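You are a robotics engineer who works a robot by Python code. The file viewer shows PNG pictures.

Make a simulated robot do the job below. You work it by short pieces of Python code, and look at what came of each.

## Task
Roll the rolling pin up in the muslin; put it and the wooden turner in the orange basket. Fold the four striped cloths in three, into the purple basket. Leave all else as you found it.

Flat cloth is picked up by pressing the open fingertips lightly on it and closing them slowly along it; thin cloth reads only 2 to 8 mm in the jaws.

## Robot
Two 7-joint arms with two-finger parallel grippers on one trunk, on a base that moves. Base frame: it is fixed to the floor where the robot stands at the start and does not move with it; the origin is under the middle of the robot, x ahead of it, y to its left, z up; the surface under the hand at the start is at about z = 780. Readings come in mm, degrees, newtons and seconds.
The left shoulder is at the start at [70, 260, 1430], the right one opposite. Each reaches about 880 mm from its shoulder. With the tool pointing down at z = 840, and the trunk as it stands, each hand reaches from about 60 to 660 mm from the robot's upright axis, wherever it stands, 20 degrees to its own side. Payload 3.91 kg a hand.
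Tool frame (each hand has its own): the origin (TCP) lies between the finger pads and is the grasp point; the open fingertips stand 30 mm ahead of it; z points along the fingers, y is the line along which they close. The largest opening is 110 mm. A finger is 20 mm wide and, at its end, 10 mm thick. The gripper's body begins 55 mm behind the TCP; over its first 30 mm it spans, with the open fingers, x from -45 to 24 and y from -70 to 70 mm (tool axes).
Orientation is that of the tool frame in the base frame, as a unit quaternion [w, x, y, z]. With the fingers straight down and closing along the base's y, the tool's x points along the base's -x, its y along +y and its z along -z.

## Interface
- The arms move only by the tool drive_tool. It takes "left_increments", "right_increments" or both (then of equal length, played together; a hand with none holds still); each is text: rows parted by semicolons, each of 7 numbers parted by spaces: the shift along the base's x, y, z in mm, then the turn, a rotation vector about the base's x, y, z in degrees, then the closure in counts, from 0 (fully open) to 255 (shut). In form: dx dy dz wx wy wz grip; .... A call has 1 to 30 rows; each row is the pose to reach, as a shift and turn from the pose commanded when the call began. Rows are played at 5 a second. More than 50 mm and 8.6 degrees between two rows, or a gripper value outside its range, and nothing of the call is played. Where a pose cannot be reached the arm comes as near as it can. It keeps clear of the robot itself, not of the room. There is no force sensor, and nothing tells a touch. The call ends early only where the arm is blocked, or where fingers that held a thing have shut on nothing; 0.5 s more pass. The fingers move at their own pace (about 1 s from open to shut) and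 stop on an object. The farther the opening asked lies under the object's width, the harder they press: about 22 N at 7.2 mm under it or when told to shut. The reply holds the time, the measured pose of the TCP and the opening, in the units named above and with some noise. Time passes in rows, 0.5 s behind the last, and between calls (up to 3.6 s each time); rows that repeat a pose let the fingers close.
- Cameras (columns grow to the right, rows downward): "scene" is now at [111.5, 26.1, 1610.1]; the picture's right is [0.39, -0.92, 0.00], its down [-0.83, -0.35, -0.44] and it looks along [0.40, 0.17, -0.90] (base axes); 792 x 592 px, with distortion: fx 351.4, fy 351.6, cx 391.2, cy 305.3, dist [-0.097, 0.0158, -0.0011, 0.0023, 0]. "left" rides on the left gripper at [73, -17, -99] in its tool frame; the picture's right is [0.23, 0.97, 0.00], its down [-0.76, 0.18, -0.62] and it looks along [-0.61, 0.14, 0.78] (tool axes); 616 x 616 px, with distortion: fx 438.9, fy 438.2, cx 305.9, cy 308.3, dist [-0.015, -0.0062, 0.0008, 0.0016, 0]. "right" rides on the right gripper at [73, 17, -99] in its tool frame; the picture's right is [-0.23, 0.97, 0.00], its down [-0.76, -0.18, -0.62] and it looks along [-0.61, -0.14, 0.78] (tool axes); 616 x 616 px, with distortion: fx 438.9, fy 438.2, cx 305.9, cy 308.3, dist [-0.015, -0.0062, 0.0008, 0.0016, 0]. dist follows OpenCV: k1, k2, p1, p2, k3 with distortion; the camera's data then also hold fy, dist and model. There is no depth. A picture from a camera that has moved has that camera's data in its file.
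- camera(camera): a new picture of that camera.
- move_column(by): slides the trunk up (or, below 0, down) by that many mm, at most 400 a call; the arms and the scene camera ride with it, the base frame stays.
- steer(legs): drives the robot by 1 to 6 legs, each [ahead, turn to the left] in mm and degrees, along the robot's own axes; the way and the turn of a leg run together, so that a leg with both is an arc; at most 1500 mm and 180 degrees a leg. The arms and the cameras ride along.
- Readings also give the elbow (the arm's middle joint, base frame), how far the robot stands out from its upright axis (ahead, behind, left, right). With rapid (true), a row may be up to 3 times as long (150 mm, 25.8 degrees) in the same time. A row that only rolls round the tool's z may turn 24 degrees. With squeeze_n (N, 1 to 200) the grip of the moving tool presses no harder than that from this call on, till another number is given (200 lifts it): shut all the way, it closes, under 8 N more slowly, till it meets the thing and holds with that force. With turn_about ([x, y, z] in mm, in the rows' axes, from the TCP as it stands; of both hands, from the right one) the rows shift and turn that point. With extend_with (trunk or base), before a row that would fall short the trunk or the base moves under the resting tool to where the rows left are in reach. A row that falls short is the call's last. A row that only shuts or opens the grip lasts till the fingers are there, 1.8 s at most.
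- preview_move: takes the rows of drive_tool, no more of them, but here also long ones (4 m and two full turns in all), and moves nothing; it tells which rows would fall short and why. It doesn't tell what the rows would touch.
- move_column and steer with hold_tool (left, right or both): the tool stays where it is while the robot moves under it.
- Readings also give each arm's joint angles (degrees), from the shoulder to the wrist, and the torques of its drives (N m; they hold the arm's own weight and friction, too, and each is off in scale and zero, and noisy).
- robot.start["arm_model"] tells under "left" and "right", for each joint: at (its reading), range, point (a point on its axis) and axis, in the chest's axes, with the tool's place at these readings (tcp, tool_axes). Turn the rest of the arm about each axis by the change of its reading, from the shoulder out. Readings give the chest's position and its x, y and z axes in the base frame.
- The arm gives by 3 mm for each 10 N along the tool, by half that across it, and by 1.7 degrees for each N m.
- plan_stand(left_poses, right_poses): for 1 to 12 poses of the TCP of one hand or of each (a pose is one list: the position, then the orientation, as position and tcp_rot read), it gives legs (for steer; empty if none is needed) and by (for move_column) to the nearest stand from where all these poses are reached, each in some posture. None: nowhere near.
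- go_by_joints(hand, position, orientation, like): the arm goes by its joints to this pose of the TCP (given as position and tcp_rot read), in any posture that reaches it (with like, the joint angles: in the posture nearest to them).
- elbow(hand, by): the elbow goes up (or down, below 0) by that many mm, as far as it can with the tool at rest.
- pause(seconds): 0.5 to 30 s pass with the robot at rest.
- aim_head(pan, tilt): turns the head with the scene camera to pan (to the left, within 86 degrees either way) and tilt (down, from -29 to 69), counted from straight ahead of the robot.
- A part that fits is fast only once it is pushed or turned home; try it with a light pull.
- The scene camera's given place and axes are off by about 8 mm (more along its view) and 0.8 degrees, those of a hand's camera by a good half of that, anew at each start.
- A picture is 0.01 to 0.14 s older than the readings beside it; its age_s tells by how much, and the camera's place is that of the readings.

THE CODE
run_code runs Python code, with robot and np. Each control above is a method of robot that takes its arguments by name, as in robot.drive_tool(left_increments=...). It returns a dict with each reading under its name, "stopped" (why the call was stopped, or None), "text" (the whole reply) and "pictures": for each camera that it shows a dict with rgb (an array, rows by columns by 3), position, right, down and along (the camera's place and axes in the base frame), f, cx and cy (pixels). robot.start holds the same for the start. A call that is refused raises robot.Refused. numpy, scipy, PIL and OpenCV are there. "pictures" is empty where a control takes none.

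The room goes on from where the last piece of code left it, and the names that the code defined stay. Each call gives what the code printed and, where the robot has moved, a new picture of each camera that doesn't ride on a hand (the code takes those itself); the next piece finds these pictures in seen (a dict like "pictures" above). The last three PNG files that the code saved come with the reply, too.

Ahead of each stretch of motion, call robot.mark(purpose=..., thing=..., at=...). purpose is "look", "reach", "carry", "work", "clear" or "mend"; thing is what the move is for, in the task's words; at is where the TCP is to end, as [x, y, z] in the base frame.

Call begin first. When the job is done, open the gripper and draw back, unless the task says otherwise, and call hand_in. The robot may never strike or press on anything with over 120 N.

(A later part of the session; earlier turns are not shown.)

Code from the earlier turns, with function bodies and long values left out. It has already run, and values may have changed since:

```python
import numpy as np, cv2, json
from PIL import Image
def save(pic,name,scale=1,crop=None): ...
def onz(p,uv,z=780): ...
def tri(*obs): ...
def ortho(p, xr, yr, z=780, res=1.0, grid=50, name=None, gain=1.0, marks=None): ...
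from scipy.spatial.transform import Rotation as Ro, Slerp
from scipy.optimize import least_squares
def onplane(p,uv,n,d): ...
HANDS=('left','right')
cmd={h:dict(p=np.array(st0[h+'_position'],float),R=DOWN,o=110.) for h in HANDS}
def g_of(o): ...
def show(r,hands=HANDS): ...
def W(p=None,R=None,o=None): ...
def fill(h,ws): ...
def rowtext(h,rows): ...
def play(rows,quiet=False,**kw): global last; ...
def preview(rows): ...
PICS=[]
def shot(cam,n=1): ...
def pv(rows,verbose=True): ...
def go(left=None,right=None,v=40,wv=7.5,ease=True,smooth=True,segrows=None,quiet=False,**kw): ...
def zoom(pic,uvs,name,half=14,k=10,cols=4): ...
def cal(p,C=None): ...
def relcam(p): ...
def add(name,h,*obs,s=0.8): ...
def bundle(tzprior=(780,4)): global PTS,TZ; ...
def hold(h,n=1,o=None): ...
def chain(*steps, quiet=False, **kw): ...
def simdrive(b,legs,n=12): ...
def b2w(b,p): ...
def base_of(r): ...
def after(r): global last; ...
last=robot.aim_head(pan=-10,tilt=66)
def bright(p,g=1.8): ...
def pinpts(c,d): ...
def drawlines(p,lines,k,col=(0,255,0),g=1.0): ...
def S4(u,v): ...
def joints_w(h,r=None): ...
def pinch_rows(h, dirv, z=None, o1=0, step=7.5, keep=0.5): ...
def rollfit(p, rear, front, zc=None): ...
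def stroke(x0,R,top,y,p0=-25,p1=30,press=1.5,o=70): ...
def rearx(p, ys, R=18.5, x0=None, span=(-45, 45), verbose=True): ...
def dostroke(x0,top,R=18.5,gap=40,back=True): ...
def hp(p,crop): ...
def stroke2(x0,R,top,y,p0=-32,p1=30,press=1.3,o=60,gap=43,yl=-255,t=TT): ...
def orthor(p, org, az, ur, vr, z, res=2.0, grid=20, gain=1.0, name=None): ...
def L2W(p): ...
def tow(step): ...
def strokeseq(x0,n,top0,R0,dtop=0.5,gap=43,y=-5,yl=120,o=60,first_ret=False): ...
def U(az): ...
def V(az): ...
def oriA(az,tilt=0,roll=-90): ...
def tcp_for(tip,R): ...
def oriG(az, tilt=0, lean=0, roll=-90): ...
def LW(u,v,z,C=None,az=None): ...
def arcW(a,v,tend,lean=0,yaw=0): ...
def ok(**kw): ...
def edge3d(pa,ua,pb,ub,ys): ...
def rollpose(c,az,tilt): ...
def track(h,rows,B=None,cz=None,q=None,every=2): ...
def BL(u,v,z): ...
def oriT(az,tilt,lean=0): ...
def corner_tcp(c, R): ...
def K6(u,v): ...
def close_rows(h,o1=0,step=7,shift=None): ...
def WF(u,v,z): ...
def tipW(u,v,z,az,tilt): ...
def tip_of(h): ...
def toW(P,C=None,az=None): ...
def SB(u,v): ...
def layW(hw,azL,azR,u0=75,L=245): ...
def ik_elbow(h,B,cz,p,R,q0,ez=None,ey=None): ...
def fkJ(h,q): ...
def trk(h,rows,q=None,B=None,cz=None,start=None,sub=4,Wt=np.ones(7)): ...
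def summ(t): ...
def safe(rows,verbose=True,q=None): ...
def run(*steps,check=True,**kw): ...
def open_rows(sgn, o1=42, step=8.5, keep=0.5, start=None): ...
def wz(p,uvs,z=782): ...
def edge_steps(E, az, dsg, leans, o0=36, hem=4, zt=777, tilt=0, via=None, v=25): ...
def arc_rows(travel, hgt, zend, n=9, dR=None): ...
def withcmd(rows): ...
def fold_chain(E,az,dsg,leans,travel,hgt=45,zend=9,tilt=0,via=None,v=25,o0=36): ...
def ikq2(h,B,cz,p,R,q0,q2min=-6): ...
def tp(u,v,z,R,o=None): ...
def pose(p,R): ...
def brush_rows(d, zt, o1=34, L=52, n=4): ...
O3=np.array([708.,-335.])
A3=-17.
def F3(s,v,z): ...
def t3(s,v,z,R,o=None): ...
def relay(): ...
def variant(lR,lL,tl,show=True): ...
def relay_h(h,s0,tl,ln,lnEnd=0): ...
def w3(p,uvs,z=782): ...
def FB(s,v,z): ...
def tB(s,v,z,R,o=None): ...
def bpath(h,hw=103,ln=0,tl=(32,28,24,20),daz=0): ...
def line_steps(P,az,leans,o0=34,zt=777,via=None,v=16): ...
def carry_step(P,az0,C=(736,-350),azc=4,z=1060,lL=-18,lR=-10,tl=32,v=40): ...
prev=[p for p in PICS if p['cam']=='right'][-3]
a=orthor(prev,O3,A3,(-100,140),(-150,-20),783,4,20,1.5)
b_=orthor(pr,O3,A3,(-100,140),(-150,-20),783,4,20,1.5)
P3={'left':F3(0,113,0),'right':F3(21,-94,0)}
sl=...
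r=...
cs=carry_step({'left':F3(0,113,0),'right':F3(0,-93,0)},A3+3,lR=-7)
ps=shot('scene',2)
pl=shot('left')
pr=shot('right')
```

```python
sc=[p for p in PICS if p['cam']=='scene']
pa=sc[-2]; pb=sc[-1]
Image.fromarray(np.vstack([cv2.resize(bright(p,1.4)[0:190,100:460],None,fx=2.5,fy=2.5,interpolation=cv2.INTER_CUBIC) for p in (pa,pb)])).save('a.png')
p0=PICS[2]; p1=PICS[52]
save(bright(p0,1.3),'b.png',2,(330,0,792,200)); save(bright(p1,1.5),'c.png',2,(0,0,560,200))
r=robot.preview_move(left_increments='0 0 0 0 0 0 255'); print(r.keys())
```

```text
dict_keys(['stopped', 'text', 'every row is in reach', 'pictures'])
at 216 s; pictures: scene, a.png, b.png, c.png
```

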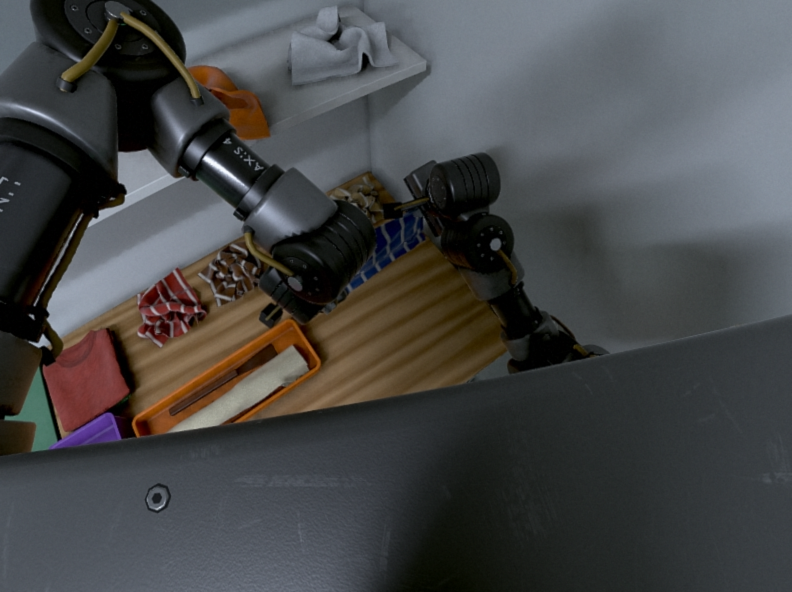

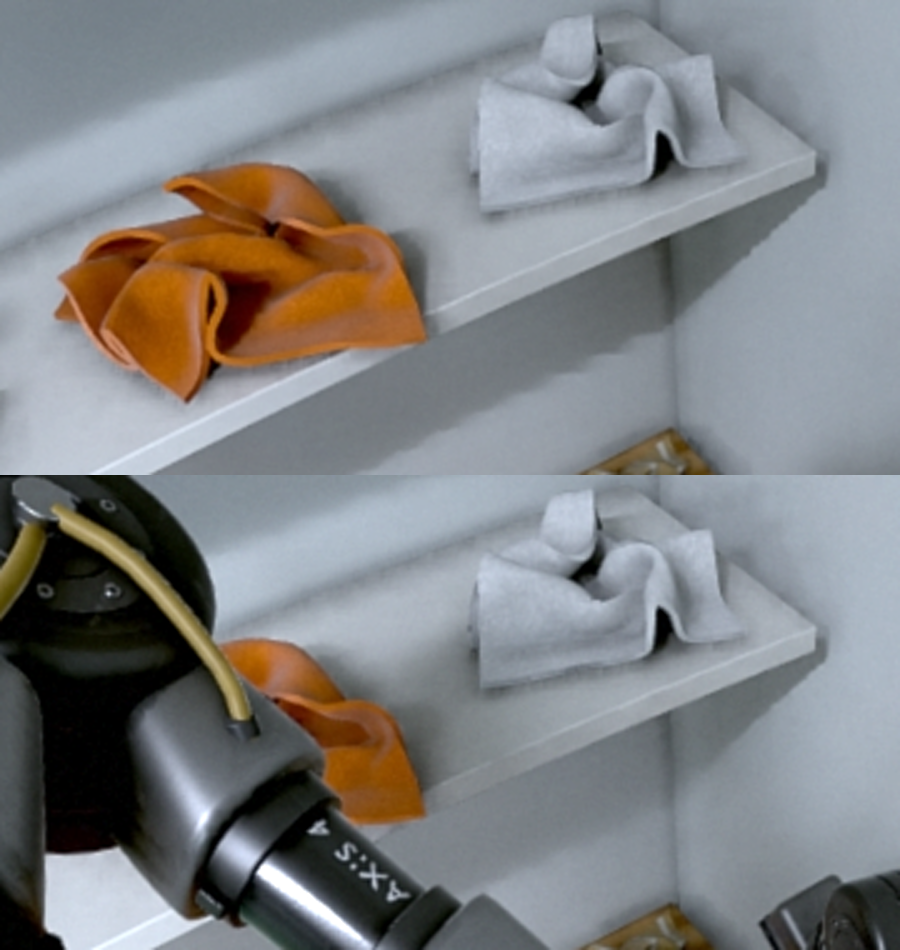

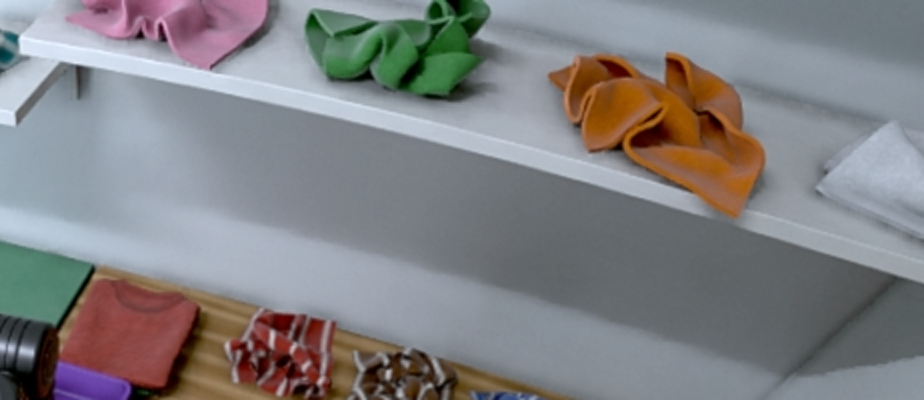

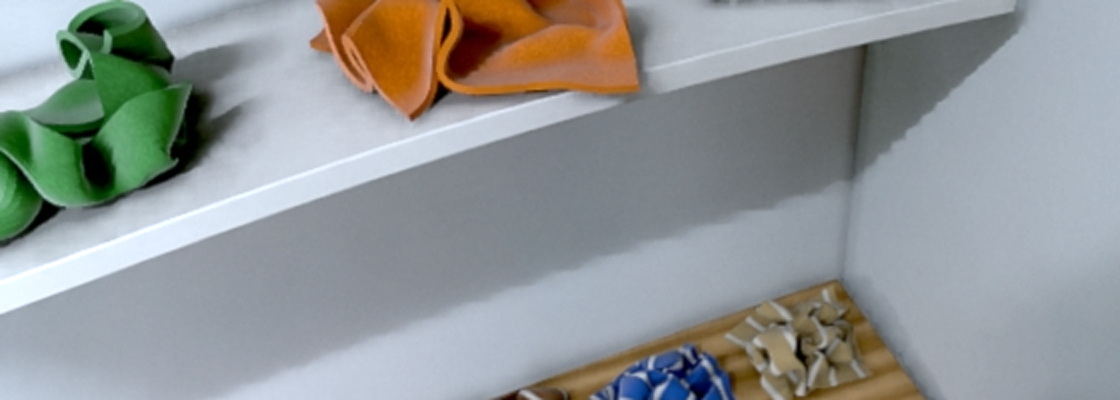

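```python
obs=[(p0,[(330+22/2,55/2),(330+300/2,112/2),(330+600/2,186/2),(330+900/2,272/2)]),(p1,[(4/2,313/2),(300/2,203/2),(560/2,120/2),(900/2,37/2),(1014/2,13/2)]),(pa,[(100+815/2.5,176/2.5),(100+560/2.5,280/2.5),(100+200/2.5,445/2.5)])]
def f(x):
    out=[]
    for p,uvs in obs:
        P=onz(cal(p),np.array(uvs,float),x[2]); out+=list(P[:,0]-(x[0]+x[1]*P[:,1]))
    return out
s=least_squares(f,[870,0,1205]); print(s.x,np.round(s.fun,1)); SH=s.x
def grip_pts(o=0):
    P=[]
    for z in (30,15,0,-20,-40,-55):
        w=o/2+10+max(0,(15-z))*0.2
        P+=[(x,y,z) for x in (-11,11) for y in (-w,w)]
    P+=[(x,y,z) for x in (-45,-10,24) for y in np.linspace(-70,70,8) for z in (-55,-85)]
    P+=[(x,y,z) for x in (-45,45) for y in (-50,50) for z in (-110,-150,-200)]
    return np.array(P,float)
def cam_pts(h): return np.array([(73+a,(-17 if h=='left' else 17)+b_,-99+c) for a in (-20,20) for b_ in (-22,22) for c in (-25,12)],float)
def shelf_clear(P): 
    dx=SH[0]+SH[1]*P[:,1]-P[:,0]; dz=np.maximum(SH[2]-P[:,2],P[:,2]-(SH[2]+110)); return np.hypot(np.maximum(dx,0),np.maximum(dz,0))
def turn_clear(poses,dh):
    b,_=base_of(last); c=np.array([b[0],b[1],0]); m=1e9
    for h,w in poses.items():
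        P=w['p']+w['R'].apply(np.vstack([grip_pts(),cam_pts(h)]))
        for a in np.linspace(0,dh,40): m=min(m,shelf_clear(Ro.from_euler('z',a,degrees=True).apply(P-c)+c).min())
    return round(m)
print(turn_clear(cmd,86)); print(joints_w('left'),joints_w('right'))
```

```text
[ 8.91485383e+02 -1.90436470e-02  1.21362883e+03] [-2.1 -7.7 -4.5 -0.5  5.6  6.6  5.9  0.3 -0.1 -2.7 -1.2  0.3]
30
[[ 427.   23. 1430.]
 [ 455.   90. 1430.]
 [ 551.   30. 1437.]
 [ 763. -132. 1435.]
 [ 592. -222. 1303.]
 [ 613. -187. 1237.]
 [ 642. -202. 1193.]] [[ 284. -324. 1430.]
 [ 256. -391. 1430.]
 [ 281. -409. 1320.]
 [ 370. -449. 1072.]
 [ 568. -422. 1195.]
 [ 625. -434. 1245.]
 [ 655. -439. 1199.]]
at 216 s; pictures: none, as the robot has not moved
```

```python
robot.mark(purpose='carry',thing='blue striped cloth to the purple basket',at=[545,307,1085])
after(robot.steer(legs=[[0,86]]))
ps=shot('scene',3); pl=shot('left'); pr=shot('right'); save(bright(ps,1.3),'a.png',2,(150,80,650,440))
Image.fromarray(np.hstack([bright(pl,1.2),bright(pr,1.3)])).save('c.png')
```

```text
None base [ 290.5 -123.3   64.2] 1429.6 [290.5, -122.2, 64.1] out [560.0, 280.0, 330.0, 340.0]
left t 220.9 [ 430.4  291.1 1083.3] err [0. 0. 0.] [0. 0. 0.] open 2.0 elbow [327.0, 347.0, 1434.0] q [93.5, -9.5, -126.3, 124.3, -83.6, -45.2, 163.6]
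right t 220.9 [ 642.3  292.9 1084.8] err [0. 0. 0.] [0. 0. 0.] open 2.3 elbow [617.0, -63.0, 1072.0] q [15.2, 3.0, -25.1, 117.1, 16.8, -97.9, 75.6]
at 222 s; pictures: scene, a.png, c.png
```

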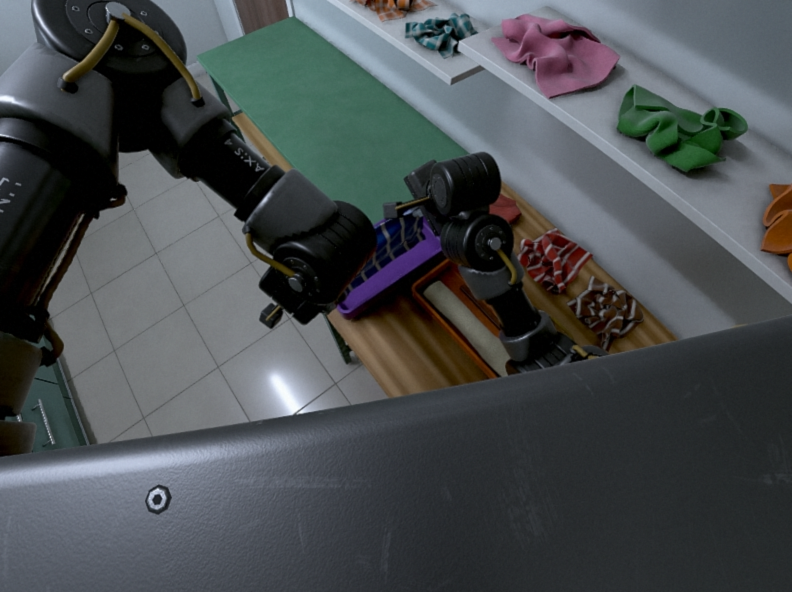

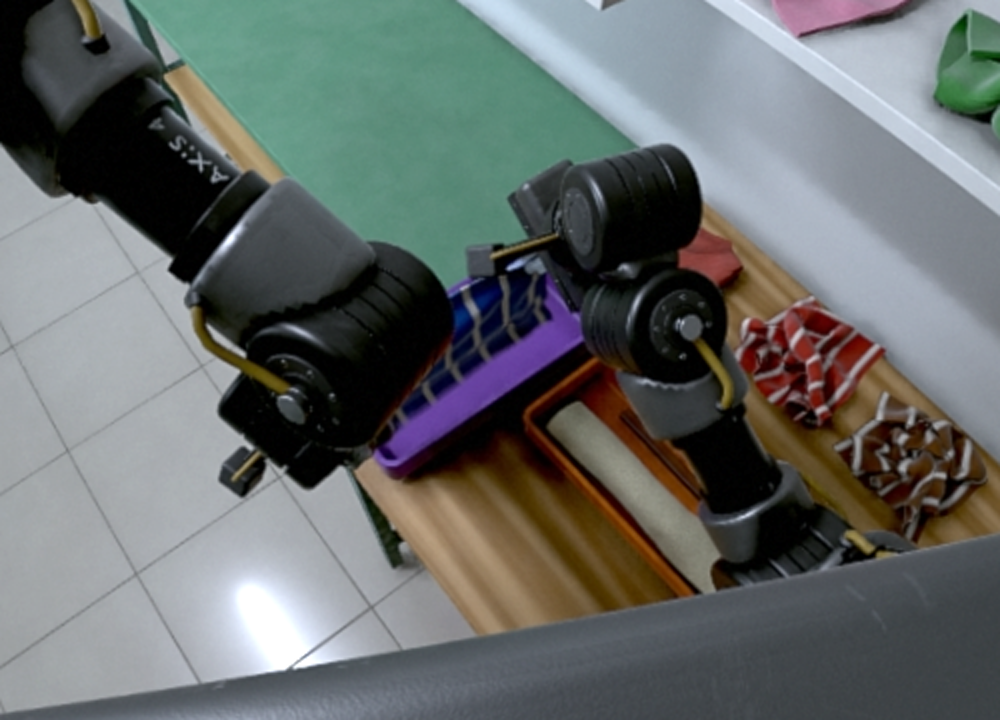

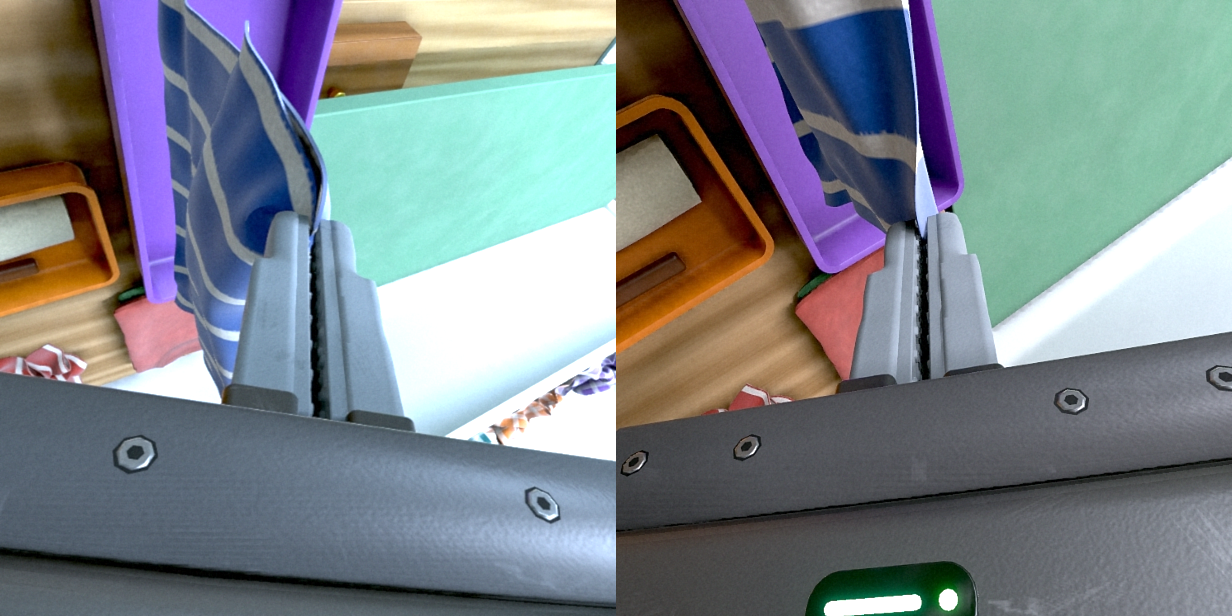

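```python
ims=[ortho(cal(p),(400,860),(260,520),842,1.7,20,None,g) for p,g in ((pl,1.0),(pr,1.2),(ps,1.5))]
Image.fromarray(np.hstack(ims)).save('a.png')
save(bright(pr,1.3),'b.png',3,(130,130,380,310)); save(bright(pl,1.0),'c.png',3,(80,160,260,340))
```

```text
at 222 s; pictures: a.png, b.png, c.png
```

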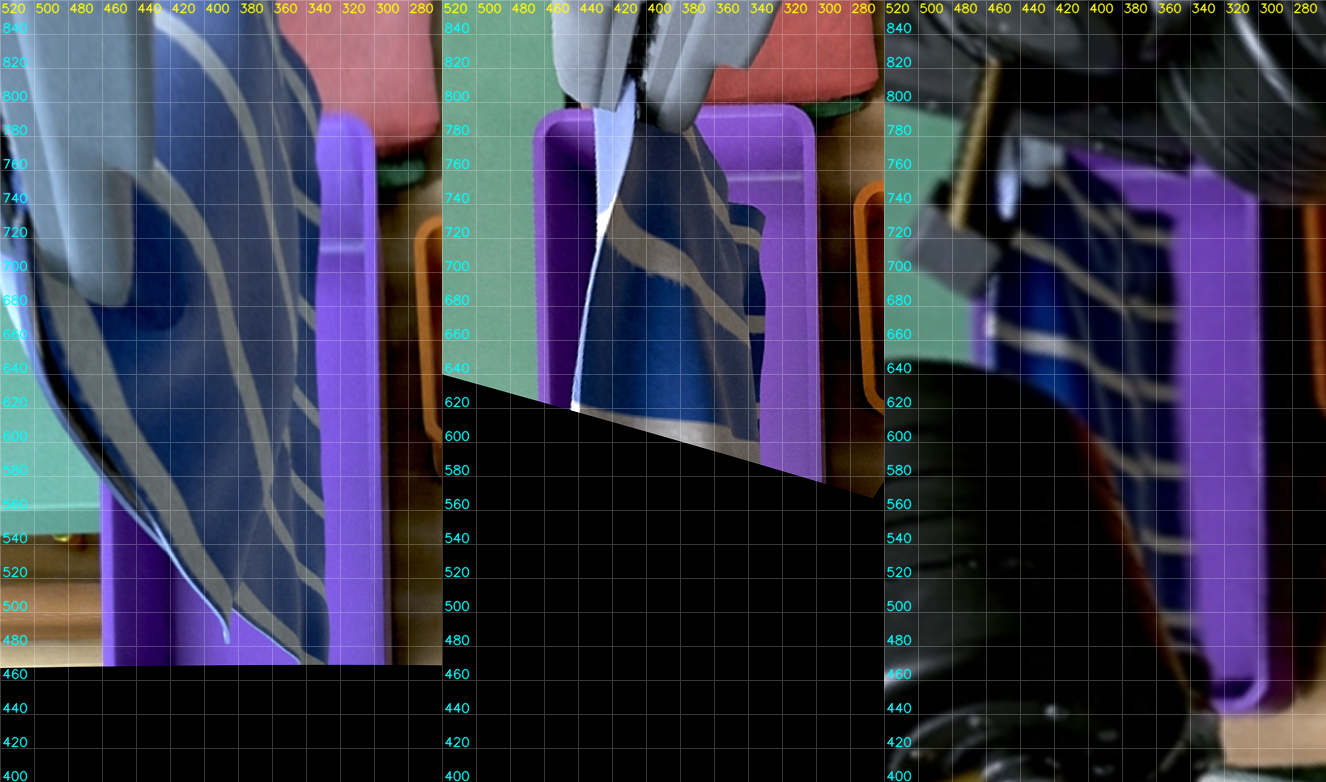

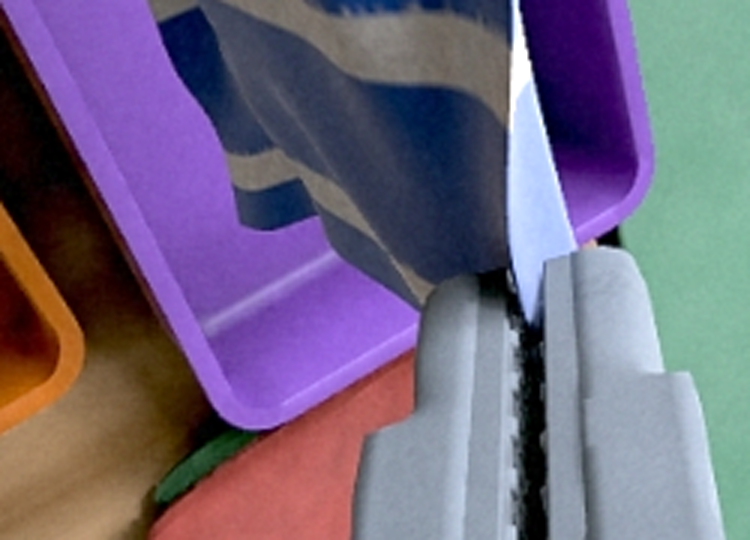

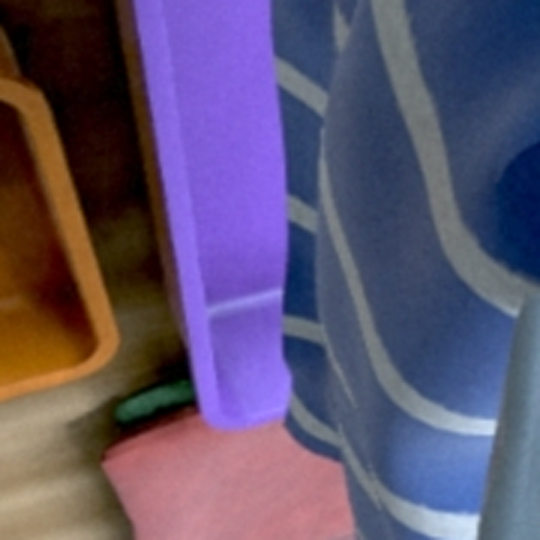

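```python
A_=lambda *a: np.array([a],float)
L_,R_,S_=cal(pl),cal(pr),cal(ps)
print('cams',L_['position'].round(),R_['position'].round(),S_['position'].round())
for z in (790,785,780):
    print(z,onz(L_,A_(80+245/3,160+303/3),z).round(),onz(R_,A_(130+270/3,130+292/3),z).round())
for z in (842,838,834):
    print(z,onz(L_,A_(80+250/3,160+426/3),z).round(),onz(R_,A_(130+350/3,130+385/3),z).round())
print('floor far side',onz(L_,A_(284,30),784).round(),onz(L_,A_(290,3),784).round())
print('long corner right',tri((R_,A_(130+243/3,130+229/3)),(L_,A_(80+287/3,160+428/3))),tri((R_,A_(130+243/3,130+229/3)),(S_,A_(150+553/2,80+318/2))))
save(bright(ps,1.8),'a.png',6,(325,200,455,325))
```

```text
cams [ 338.  242. 1129.] [ 556.  255. 1172.] [ 352.  -26. 1601.]
790 [[785. 334. 790.]] [[788. 342. 790.]]
785 [[791. 335. 785.]] [[791. 343. 785.]]
780 [[798. 336. 780.]] [[794. 345. 780.]]
842 [[794. 318. 842.]] [[800. 342. 842.]]
838 [[800. 319. 838.]] [[803. 343. 838.]]
834 [[806. 320. 834.]] [[806. 344. 834.]]
floor far side [[519. 452. 784.]] [[498. 453. 784.]]
long corner right (array([700.8, 314.4, 905.2]), [1.5, 1.5]) (array([699.2, 315.2, 908.9]), [0.4, 0.4])
at 222 s; pictures: a.png
```

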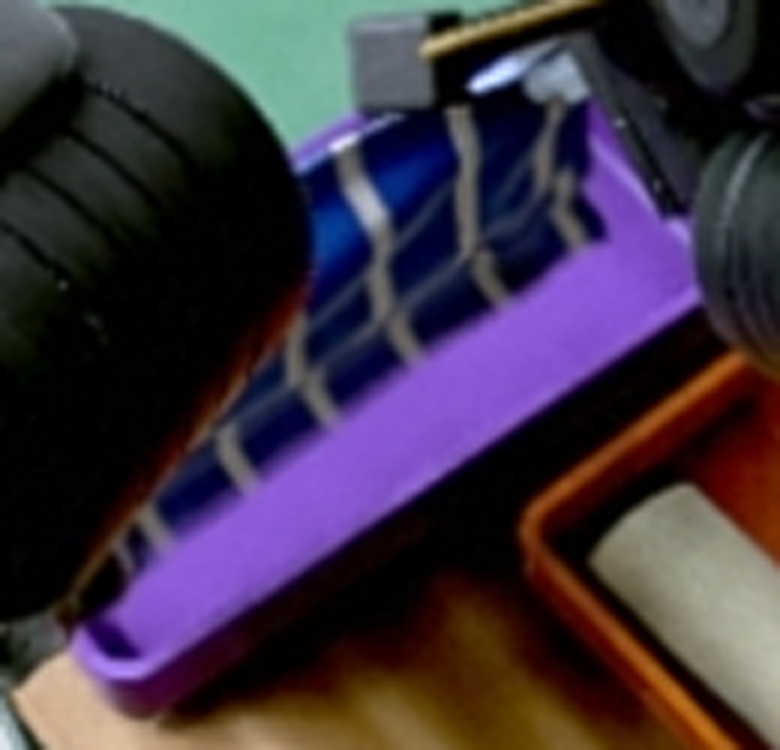

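```python
save(bright(pl,1.2),'b.png',2.4,(130,0,370,420)); save(bright(pr,1.5),'c.png',3,(100,0,340,260))
S=lambda x,y:A_(325+x/6,200+y/6)
for s_,l_ in (((580,248),(176,293)),((503,303),(175,268)),((418,360),(176,228)),((335,422),(172,181)),((250,487),(166,130)),((165,545),(165,62))):
    print(tri((S_,S(*s_)),(L_,A_(*l_))))
print([tip_of(h).round() for h in HANDS],[ (cmd[h]['p']+cmd[h]['R'].apply([0,0,30])).round() for h in HANDS])
```

```text
(array([687.2, 316. , 904.9]), [2.5, 2.5])
(array([647.3, 314.5, 905.6]), [1.4, 1.4])
(array([609.2, 318.8, 895.6]), [0.7, 0.7])
(array([570.2, 320. , 885.5]), [0.8, 0.8])
(array([527.9, 317.3, 883.7]), [0.4, 0.4])
(array([489.9, 321.7, 871.8]), [0.3, 0.3])
[array([ 430.,  308., 1057.]), array([ 636.,  309., 1058.])] [array([ 439.,  306., 1059.]), array([ 646.,  309., 1060.])]
at 222 s; pictures: b.png, c.png
```

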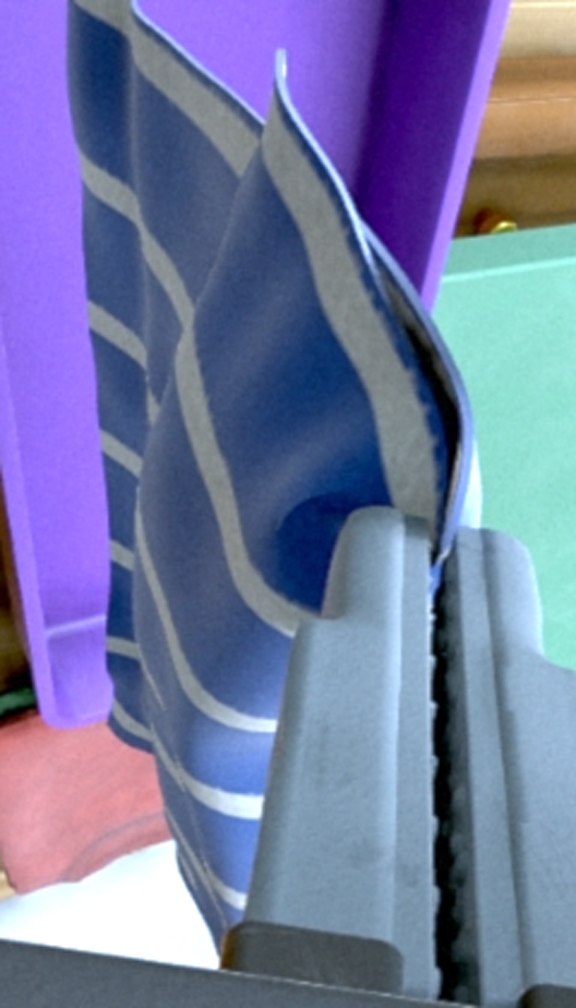

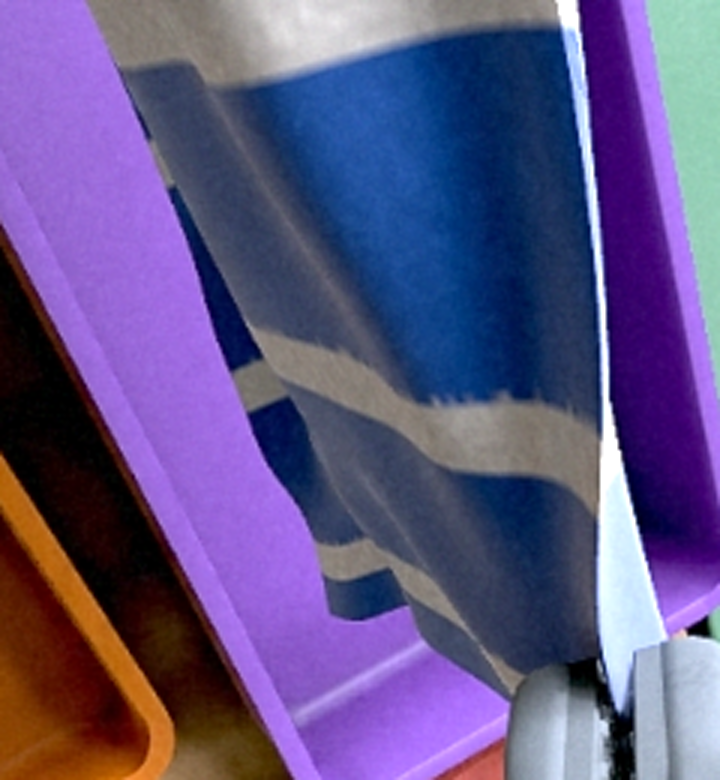

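```python
for s_,r_ in (((545,195),(232,187)),((470,252),(185,115)),((385,318),(145,20))): print(tri((S_,S(*s_)),(R_,A_(*r_))))
for s_,l_ in (((135,520),(207,140)),((220,435),(188,204))): print(tri((S_,S(*s_)),(L_,A_(*l_))))
for y in (305,310,315,320): print(y,onplane(L_,A_(247,22),np.array([0,1.,0]),y).round())
save(bright(ps,2.2),'a.png',8,(330,205,440,315))
```

```text
(array([666.8, 318.4, 958.7]), [0.5, 0.5])
(array([618.5, 303.5, 979.8]), [1.2, 1.2])
(array([583.7, 306. , 966.9]), [0.8, 0.8])
(array([471.8, 303.2, 961.3]), [8.9, 8.9])
(array([511.1, 301.8, 965.6]), [0.3, 0.3])
305 [[ 401.  305. 1004.]]
310 [[406. 310. 995.]]
315 [[411. 315. 985.]]
320 [[416. 320. 975.]]
at 222 s; pictures: a.png
```

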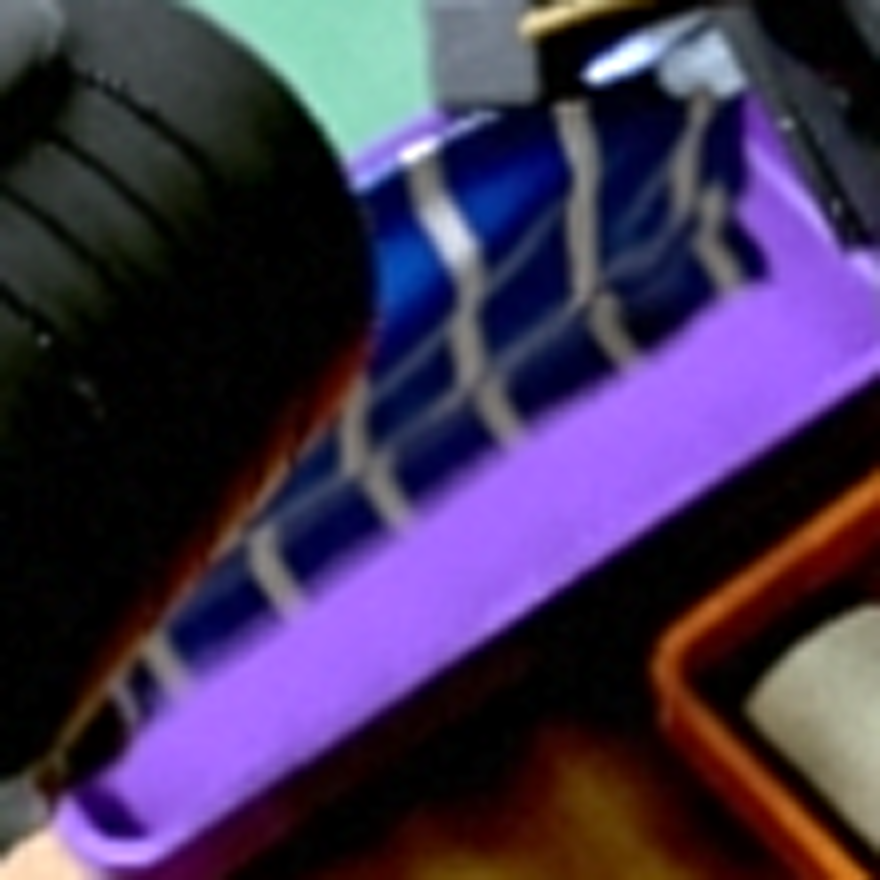

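```python
PB=np.array([622.,380.]); PA=91.7
def dense_grip(h,o):
    P=[]
    for z in np.linspace(30,-55,18):
        w=o/2+10+np.interp(z,[-55,-20,15,30],[14,8,3,0])
        P+=[(x,y,z) for x in (-11,0,11) for y in (-w,w)]
    P+=[(x,y,z) for x in np.linspace(-45,24,6) for y in np.linspace(-70,70,15) for z in (-55,-85)]
    return np.vstack([P,cam_pts(h)])
def basket_clear(rows):
    out={}
    for h,rs in rows.items():
        m=1e9
        for w in rs:
            P=toW(w['p']+w['R'].apply(dense_grip(h,w['o'])),PB,PA); a,b_=np.abs(P[:,0]),np.abs(P[:,1])
            din=np.minimum(78-a,174-b_); dout=np.hypot(np.maximum(a-85,0),np.maximum(b_-182,0))
            d=np.hypot(np.maximum(np.maximum(din,0),dout),np.maximum(P[:,2]-836,0)); m=min(m,d.min())
        out[h]=round(m,1)
    return out
def lay_plan(hang,loop,m,hw,z0,sF=58,vs=(-6,4),leans={'left':-15,'right':-8},tls=(30,22,17),zend=7):
    # hang: long part below the tips; loop: cloth in the jaws; m: width of the middle panel
    a,b_={},{}
    for h,sg in (('left',1),('right',-1)):
        h2=m[h]-loop[h]+2; bl=hang[h]-h2; se=sF-bl; R=lambda t: oriG(PA,t,leans[h]); off=6
        a[h]=[tB(se-off-14,sg*hw+vs[0],z0+hang[h]+14,R(tls[0]))]
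        b_[h]=[tB(se-off+4,sg*hw+vs[0],z0+hang[h]-2,R(tls[0])),tB(se-off+26,sg*hw+vs[0],z0+hang[h]-20,R(tls[0]-2)),tB(sF-2,sg*hw+vs[1],z0+h2,R(tls[1])),
               tB(sF-22,sg*hw+vs[1],z0+h2-9,R(tls[1])),tB(sF-h2*0.62,sg*hw+vs[1],z0+h2*0.48+3,R(tls[2]+2)),tB(sF-h2+1,sg*hw+vs[1],z0+zend+3,R(tls[2]))]
    return a,b_
hang={'left':196,'right':157}; loop={'left':17,'right':21}; mm={'left':108,'right':99}
a,b_=lay_plan(hang,loop,mm,102.5,786.5)
app=dict(left=[tB(-62,97,1040,oriG(PA,31,-16))]+a['left'],right=[tB(-52,-108,1015,oriG(PA,31,-8))]+a['right'],v=28)
ph1=dict(left=b_['left'][:3],right=b_['right'][:3],v=22,smooth=False); ph2=dict(left=b_['left'][3:],right=b_['right'][3:],v=20,smooth=False)
rw=chain(app,ph1,ph2,dry=True); safe(rw); print(basket_clear(rw))
for h in HANDS: print([toW(w['p']+w['R'].apply([0,0,30]),PB,PA).round().tolist() for w in a[h]+b_[h]])
```

```text
24 rows: every row is in reach
left err 0 elbow ymin 315 xmax 344 z 1249..1433 j6min -44 qend [64, -8, -136, 62, -31, -26, 101] elend [294, 315, 1249] wall 776 shelf 372
right err 0 elbow ymin -60 xmax 610 z 1072..1144 j6min -97 qend [26, -9, -2, 50, 14, -57, 55] elend [586, 26, 1108] wall 534 shelf 161
{'left': np.float64(11.7), 'right': np.float64(23.5)}
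[[-65.0, 96.0, 996.0], [-47.0, 96.0, 980.0], [-25.0, 96.0, 962.0], [56.0, 106.0, 880.0], [36.0, 106.0, 870.0], [0.0, 106.0, 834.0], [-34.0, 106.0, 796.0]]
[[-39.0, -108.0, 958.0], [-21.0, -108.0, 942.0], [1.0, -109.0, 924.0], [56.0, -99.0, 866.0], [36.0, -98.0, 858.0], [8.0, -99.0, 828.0], [-21.0, -98.0, 796.0]]
at 223 s; pictures: scene
```

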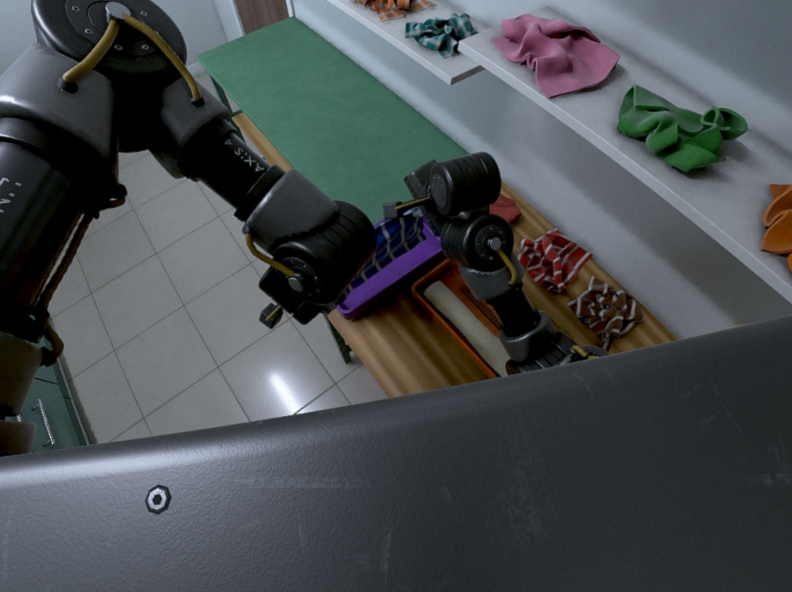

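```python
def fix_span(Ls,Rs,span):
    for l,r in zip(Ls,Rs):
        tl=l['p']+l['R'].apply([0,0,25]); tr=r['p']+r['R'].apply([0,0,25]); d=tl-tr; e=V(PA); dv=d@e
        want=np.sqrt(span**2-(d@d-dv**2)); l['p']=l['p']+e*(want-dv)/2; r['p']=r['p']-e*(want-dv)/2
def span_now(): return np.linalg.norm((cmd['left']['p']+cmd['left']['R'].apply([0,0,25]))-(cmd['right']['p']+cmd['right']['R'].apply([0,0,25])))
SP=span_now()-1; print(SP)
fix_span(app['left'],app['right'],SP); fix_span(b_['left'],b_['right'],SP)
robot.mark(purpose='carry',thing='blue striped cloth into the purple basket',at=app['left'][-1]['p'].tolist())
run(app)
ps=shot('scene',3); pl=shot('left'); pr=shot('right'); save(bright(ps,1.6),'a.png',5,(310,170,490,330))
Image.fromarray(np.hstack([bright(pl,1.2),bright(pr,1.3)])).save('c.png')
```

```text
206.19013389434048
7 rows: every row is in reach
left err 0 elbow ymin 327 xmax 345 z 1382..1433 j6min -44 qend [85, -13, -124, 96, -70, -39, 137] elend [345, 327, 1382] wall 776 shelf 370
right err 0 elbow ymin -60 xmax 610 z 1072..1078 j6min -97 qend [16, -9, 0, 93, 14, -78, 51] elend [558, -31, 1078] wall 534 shelf 162
left t 224.5 [ 522.6  297.6 1021.9] err [0.1 0.1 0.3] [ 0.1  0.1 -0.1] open 2.0 elbow [346.0, 327.0, 1382.9] q [85.4, -13.5, -124.0, 96.0, -70.2, -39.0, 137.1]
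right t 224.5 [725.4 329.2 982.9] err [-0.1  0.  -0.3] [0.1 0.1 0.1] open 2.3 elbow [556.0, -30.0, 1078.0] q [15.5, -9.5, 0.1, 93.4, 14.5, -78.2, 49.6]
at 225 s; pictures: scene, a.png, c.png
```

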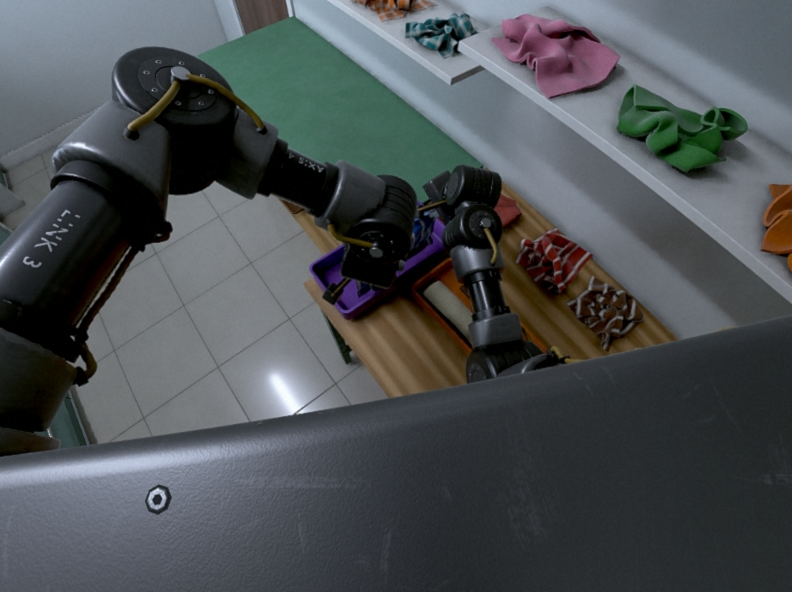

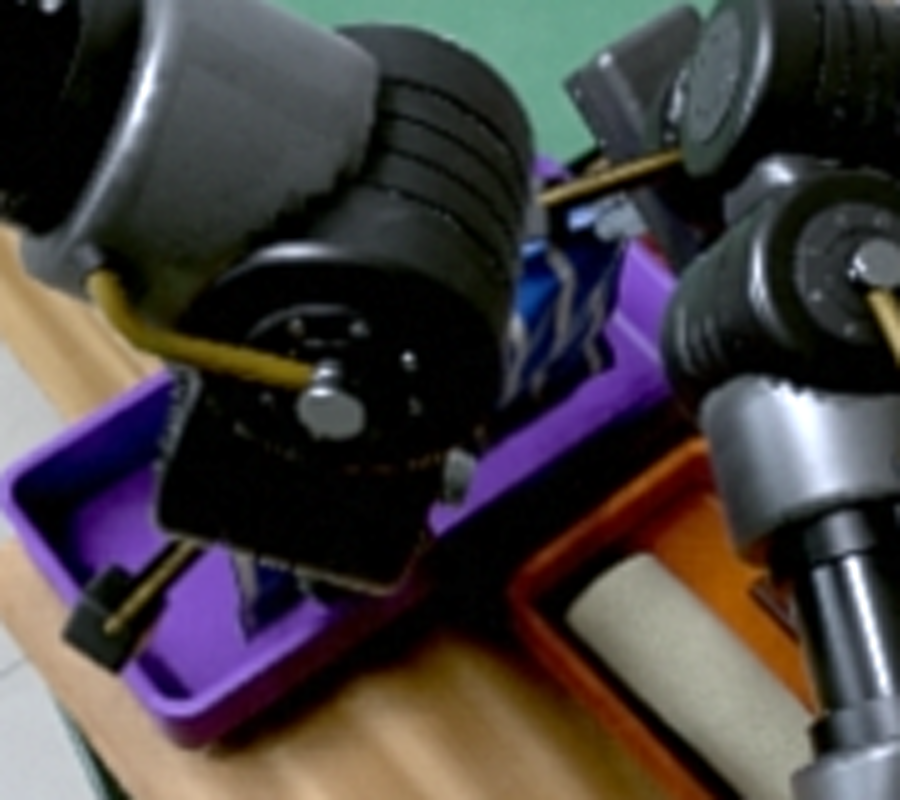

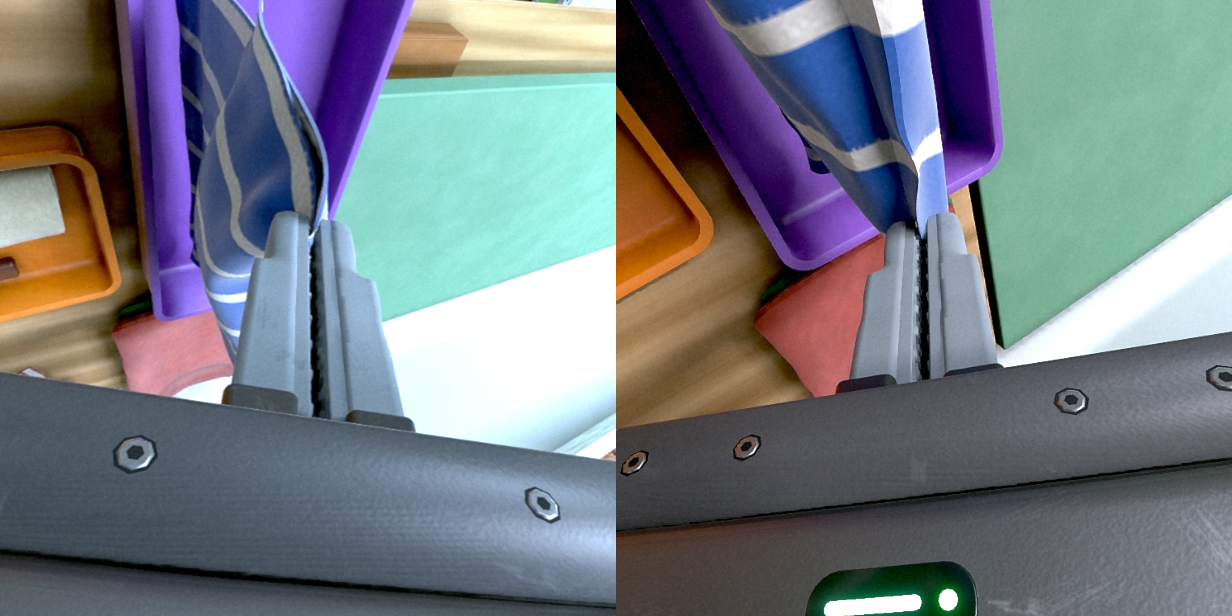

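```python
L_,R_,S_=cal(pl),cal(pr),cal(ps)
X=tri((R_,A_(197,173)),(S_,A_(310+613/5,170+365/5))); print(X,toW(X[0],PB,PA).round())
X=tri((R_,A_(197,173)),(L_,A_(194,262))); print(X,toW(X[0],PB,PA).round())
for z in (786,800,815): print(z,toW(onz(S_,A_(310+247/5,170+635/5),z),PB,PA).round(),toW(onz(L_,A_(181,30),z),PB,PA).round(),toW(onz(L_,A_(187,150),z),PB,PA).round())
```

```text
(array([758.3, 346.5, 805.3]), [1.4, 1.4]) [ -38. -135.  805.]
(array([759.2, 347.4, 806.1]), [1.2, 1.2]) [ -37. -136.  806.]
786 [[-39. 112. 786.]] [[-40.  62. 786.]] [[-36. -26. 786.]]
800 [[-45. 115. 800.]] [[-44.  68. 800.]] [[-40. -15. 800.]]
815 [[-52. 118. 815.]] [[-49.  75. 815.]] [[-45.  -4. 815.]]
at 225 s; pictures: none, as the robot has not moved
```

```python
hang={'left':196,'right':154}
a,b_=lay_plan(hang,loop,mm,102.5,786.5,sF=57); fix_span(b_['left'],b_['right'],SP)
ph1=dict(left=b_['left'][:3],right=b_['right'][:3],v=20,smooth=False); ph2=dict(left=b_['left'][3:],right=b_['right'][3:],v=18,smooth=False)
robot.mark(purpose='work',thing='blue striped cloth, lay the bottom third',at=b_['left'][2]['p'].tolist())
run(ph1)
ps=shot('scene',3); pl=shot('left'); pr=shot('right'); save(bright(ps,1.6),'a.png',5,(310,170,490,330))
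Image.fromarray(np.hstack([bright(pl,1.2),bright(pr,1.3)])).save('c.png')
```

```text
10 rows: every row is in reach
left err 0 elbow ymin 329 xmax 342 z 1318..1380 j6min -40 qend [76, -3, -134, 69, -35, -24, 100] elend [280, 360, 1318] wall 803 shelf 371
right err 0 elbow ymin -26 xmax 590 z 1080..1143 j6min -77 qend [35, -11, -2, 47, 15, -58, 56] elend [590, 73, 1143] wall 569 shelf 176
left t 227.6 [506.6 420.5 906.7] err [ 0.2 -0.2  0.3] [-0.  -0.1  0. ] open 2.0 elbow [257.0, 364.0, 1295.0] q [71.6, 1.4, -123.0, 68.5, -39.1, -28.9, 91.1]
right t 227.6 [715.5 425.6 894.5] err [ 0.4 -1.1  0.5] [0.3 0.3 0.3] open 2.3 elbow [595.0, 68.0, 1141.0] q [34.3, -10.4, -3.1, 47.5, 12.3, -58.2, 59.1]
at 228 s; pictures: scene, a.png, c.png
```

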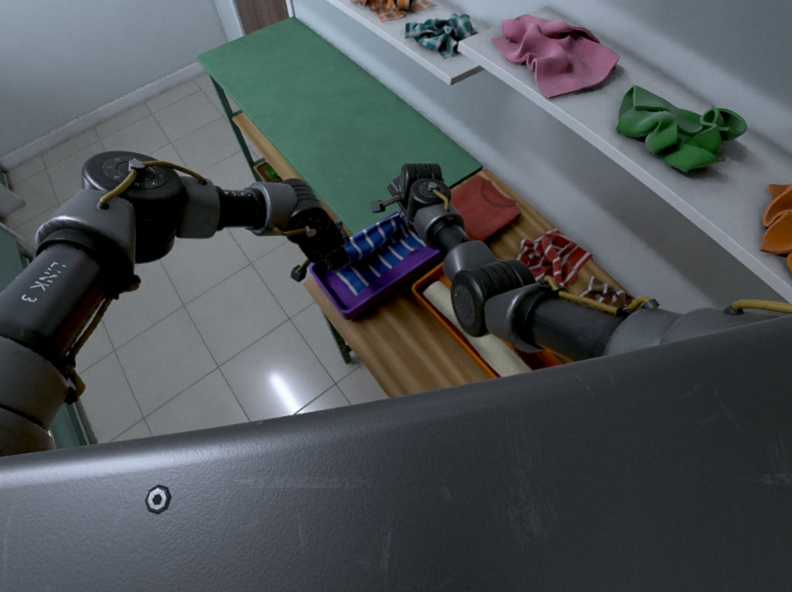

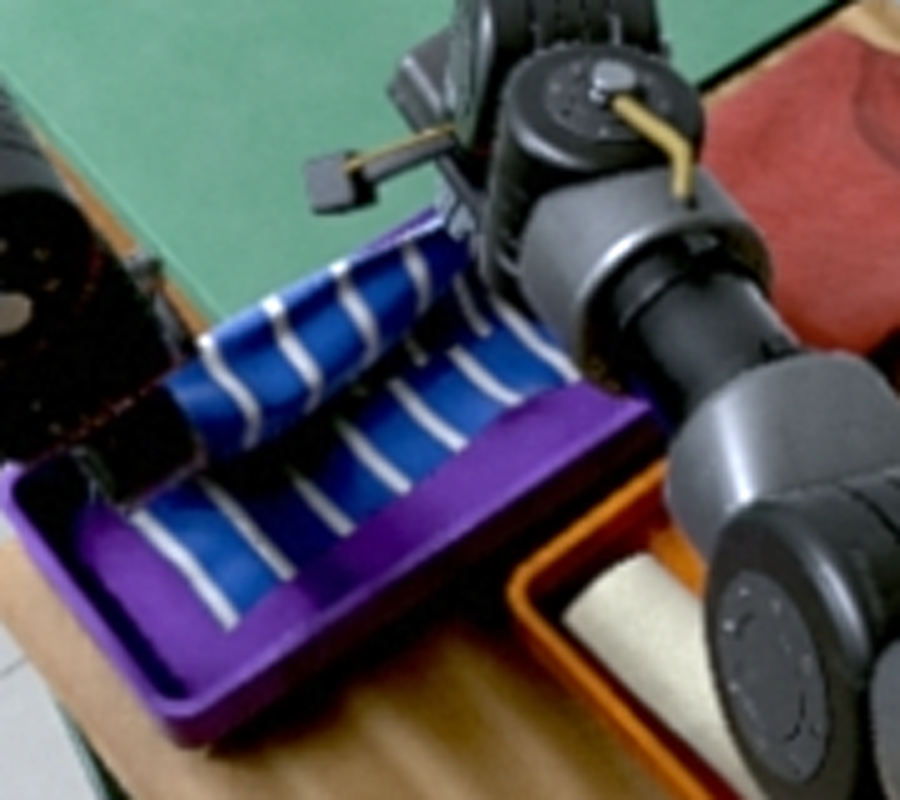

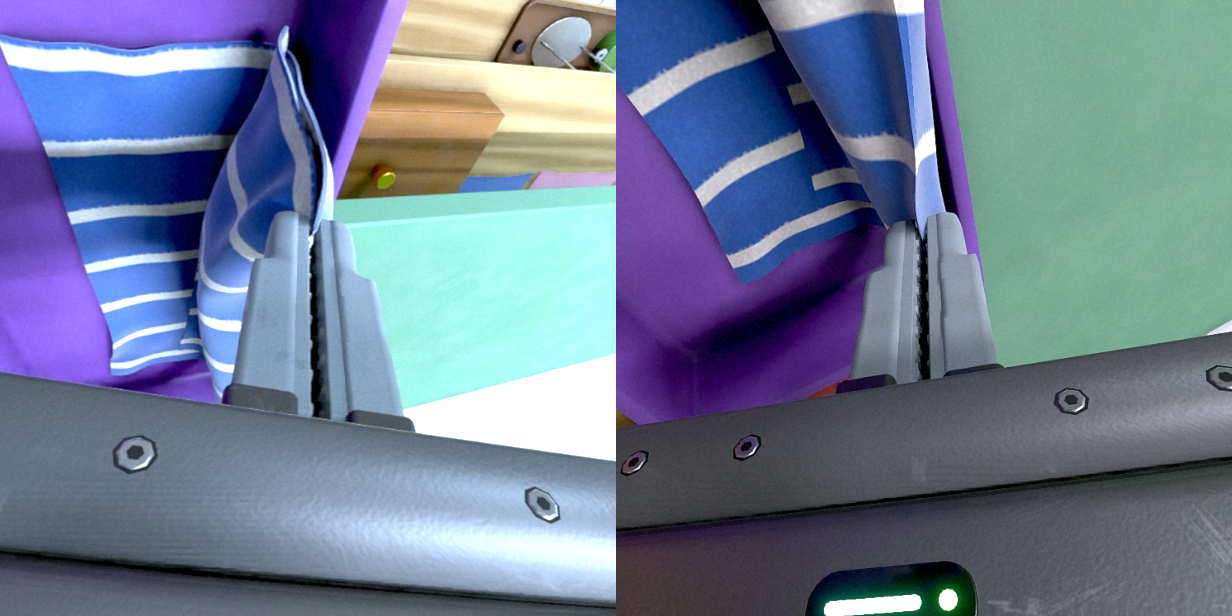

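```python
a=orthor(pl,PB,PA,(-85,85),(-20,170),787,3.4,20,1.1); c=orthor(pr,PB,PA,(-85,85),(-175,-20),787,3.4,20,1.5)
Image.fromarray(np.hstack([a,c])).save('a.png')
orthor(ps,PB,PA,(-100,100),(-190,190),787,3,20,1.8,'b.png')
```

```text
at 228 s; pictures: a.png, b.png
```

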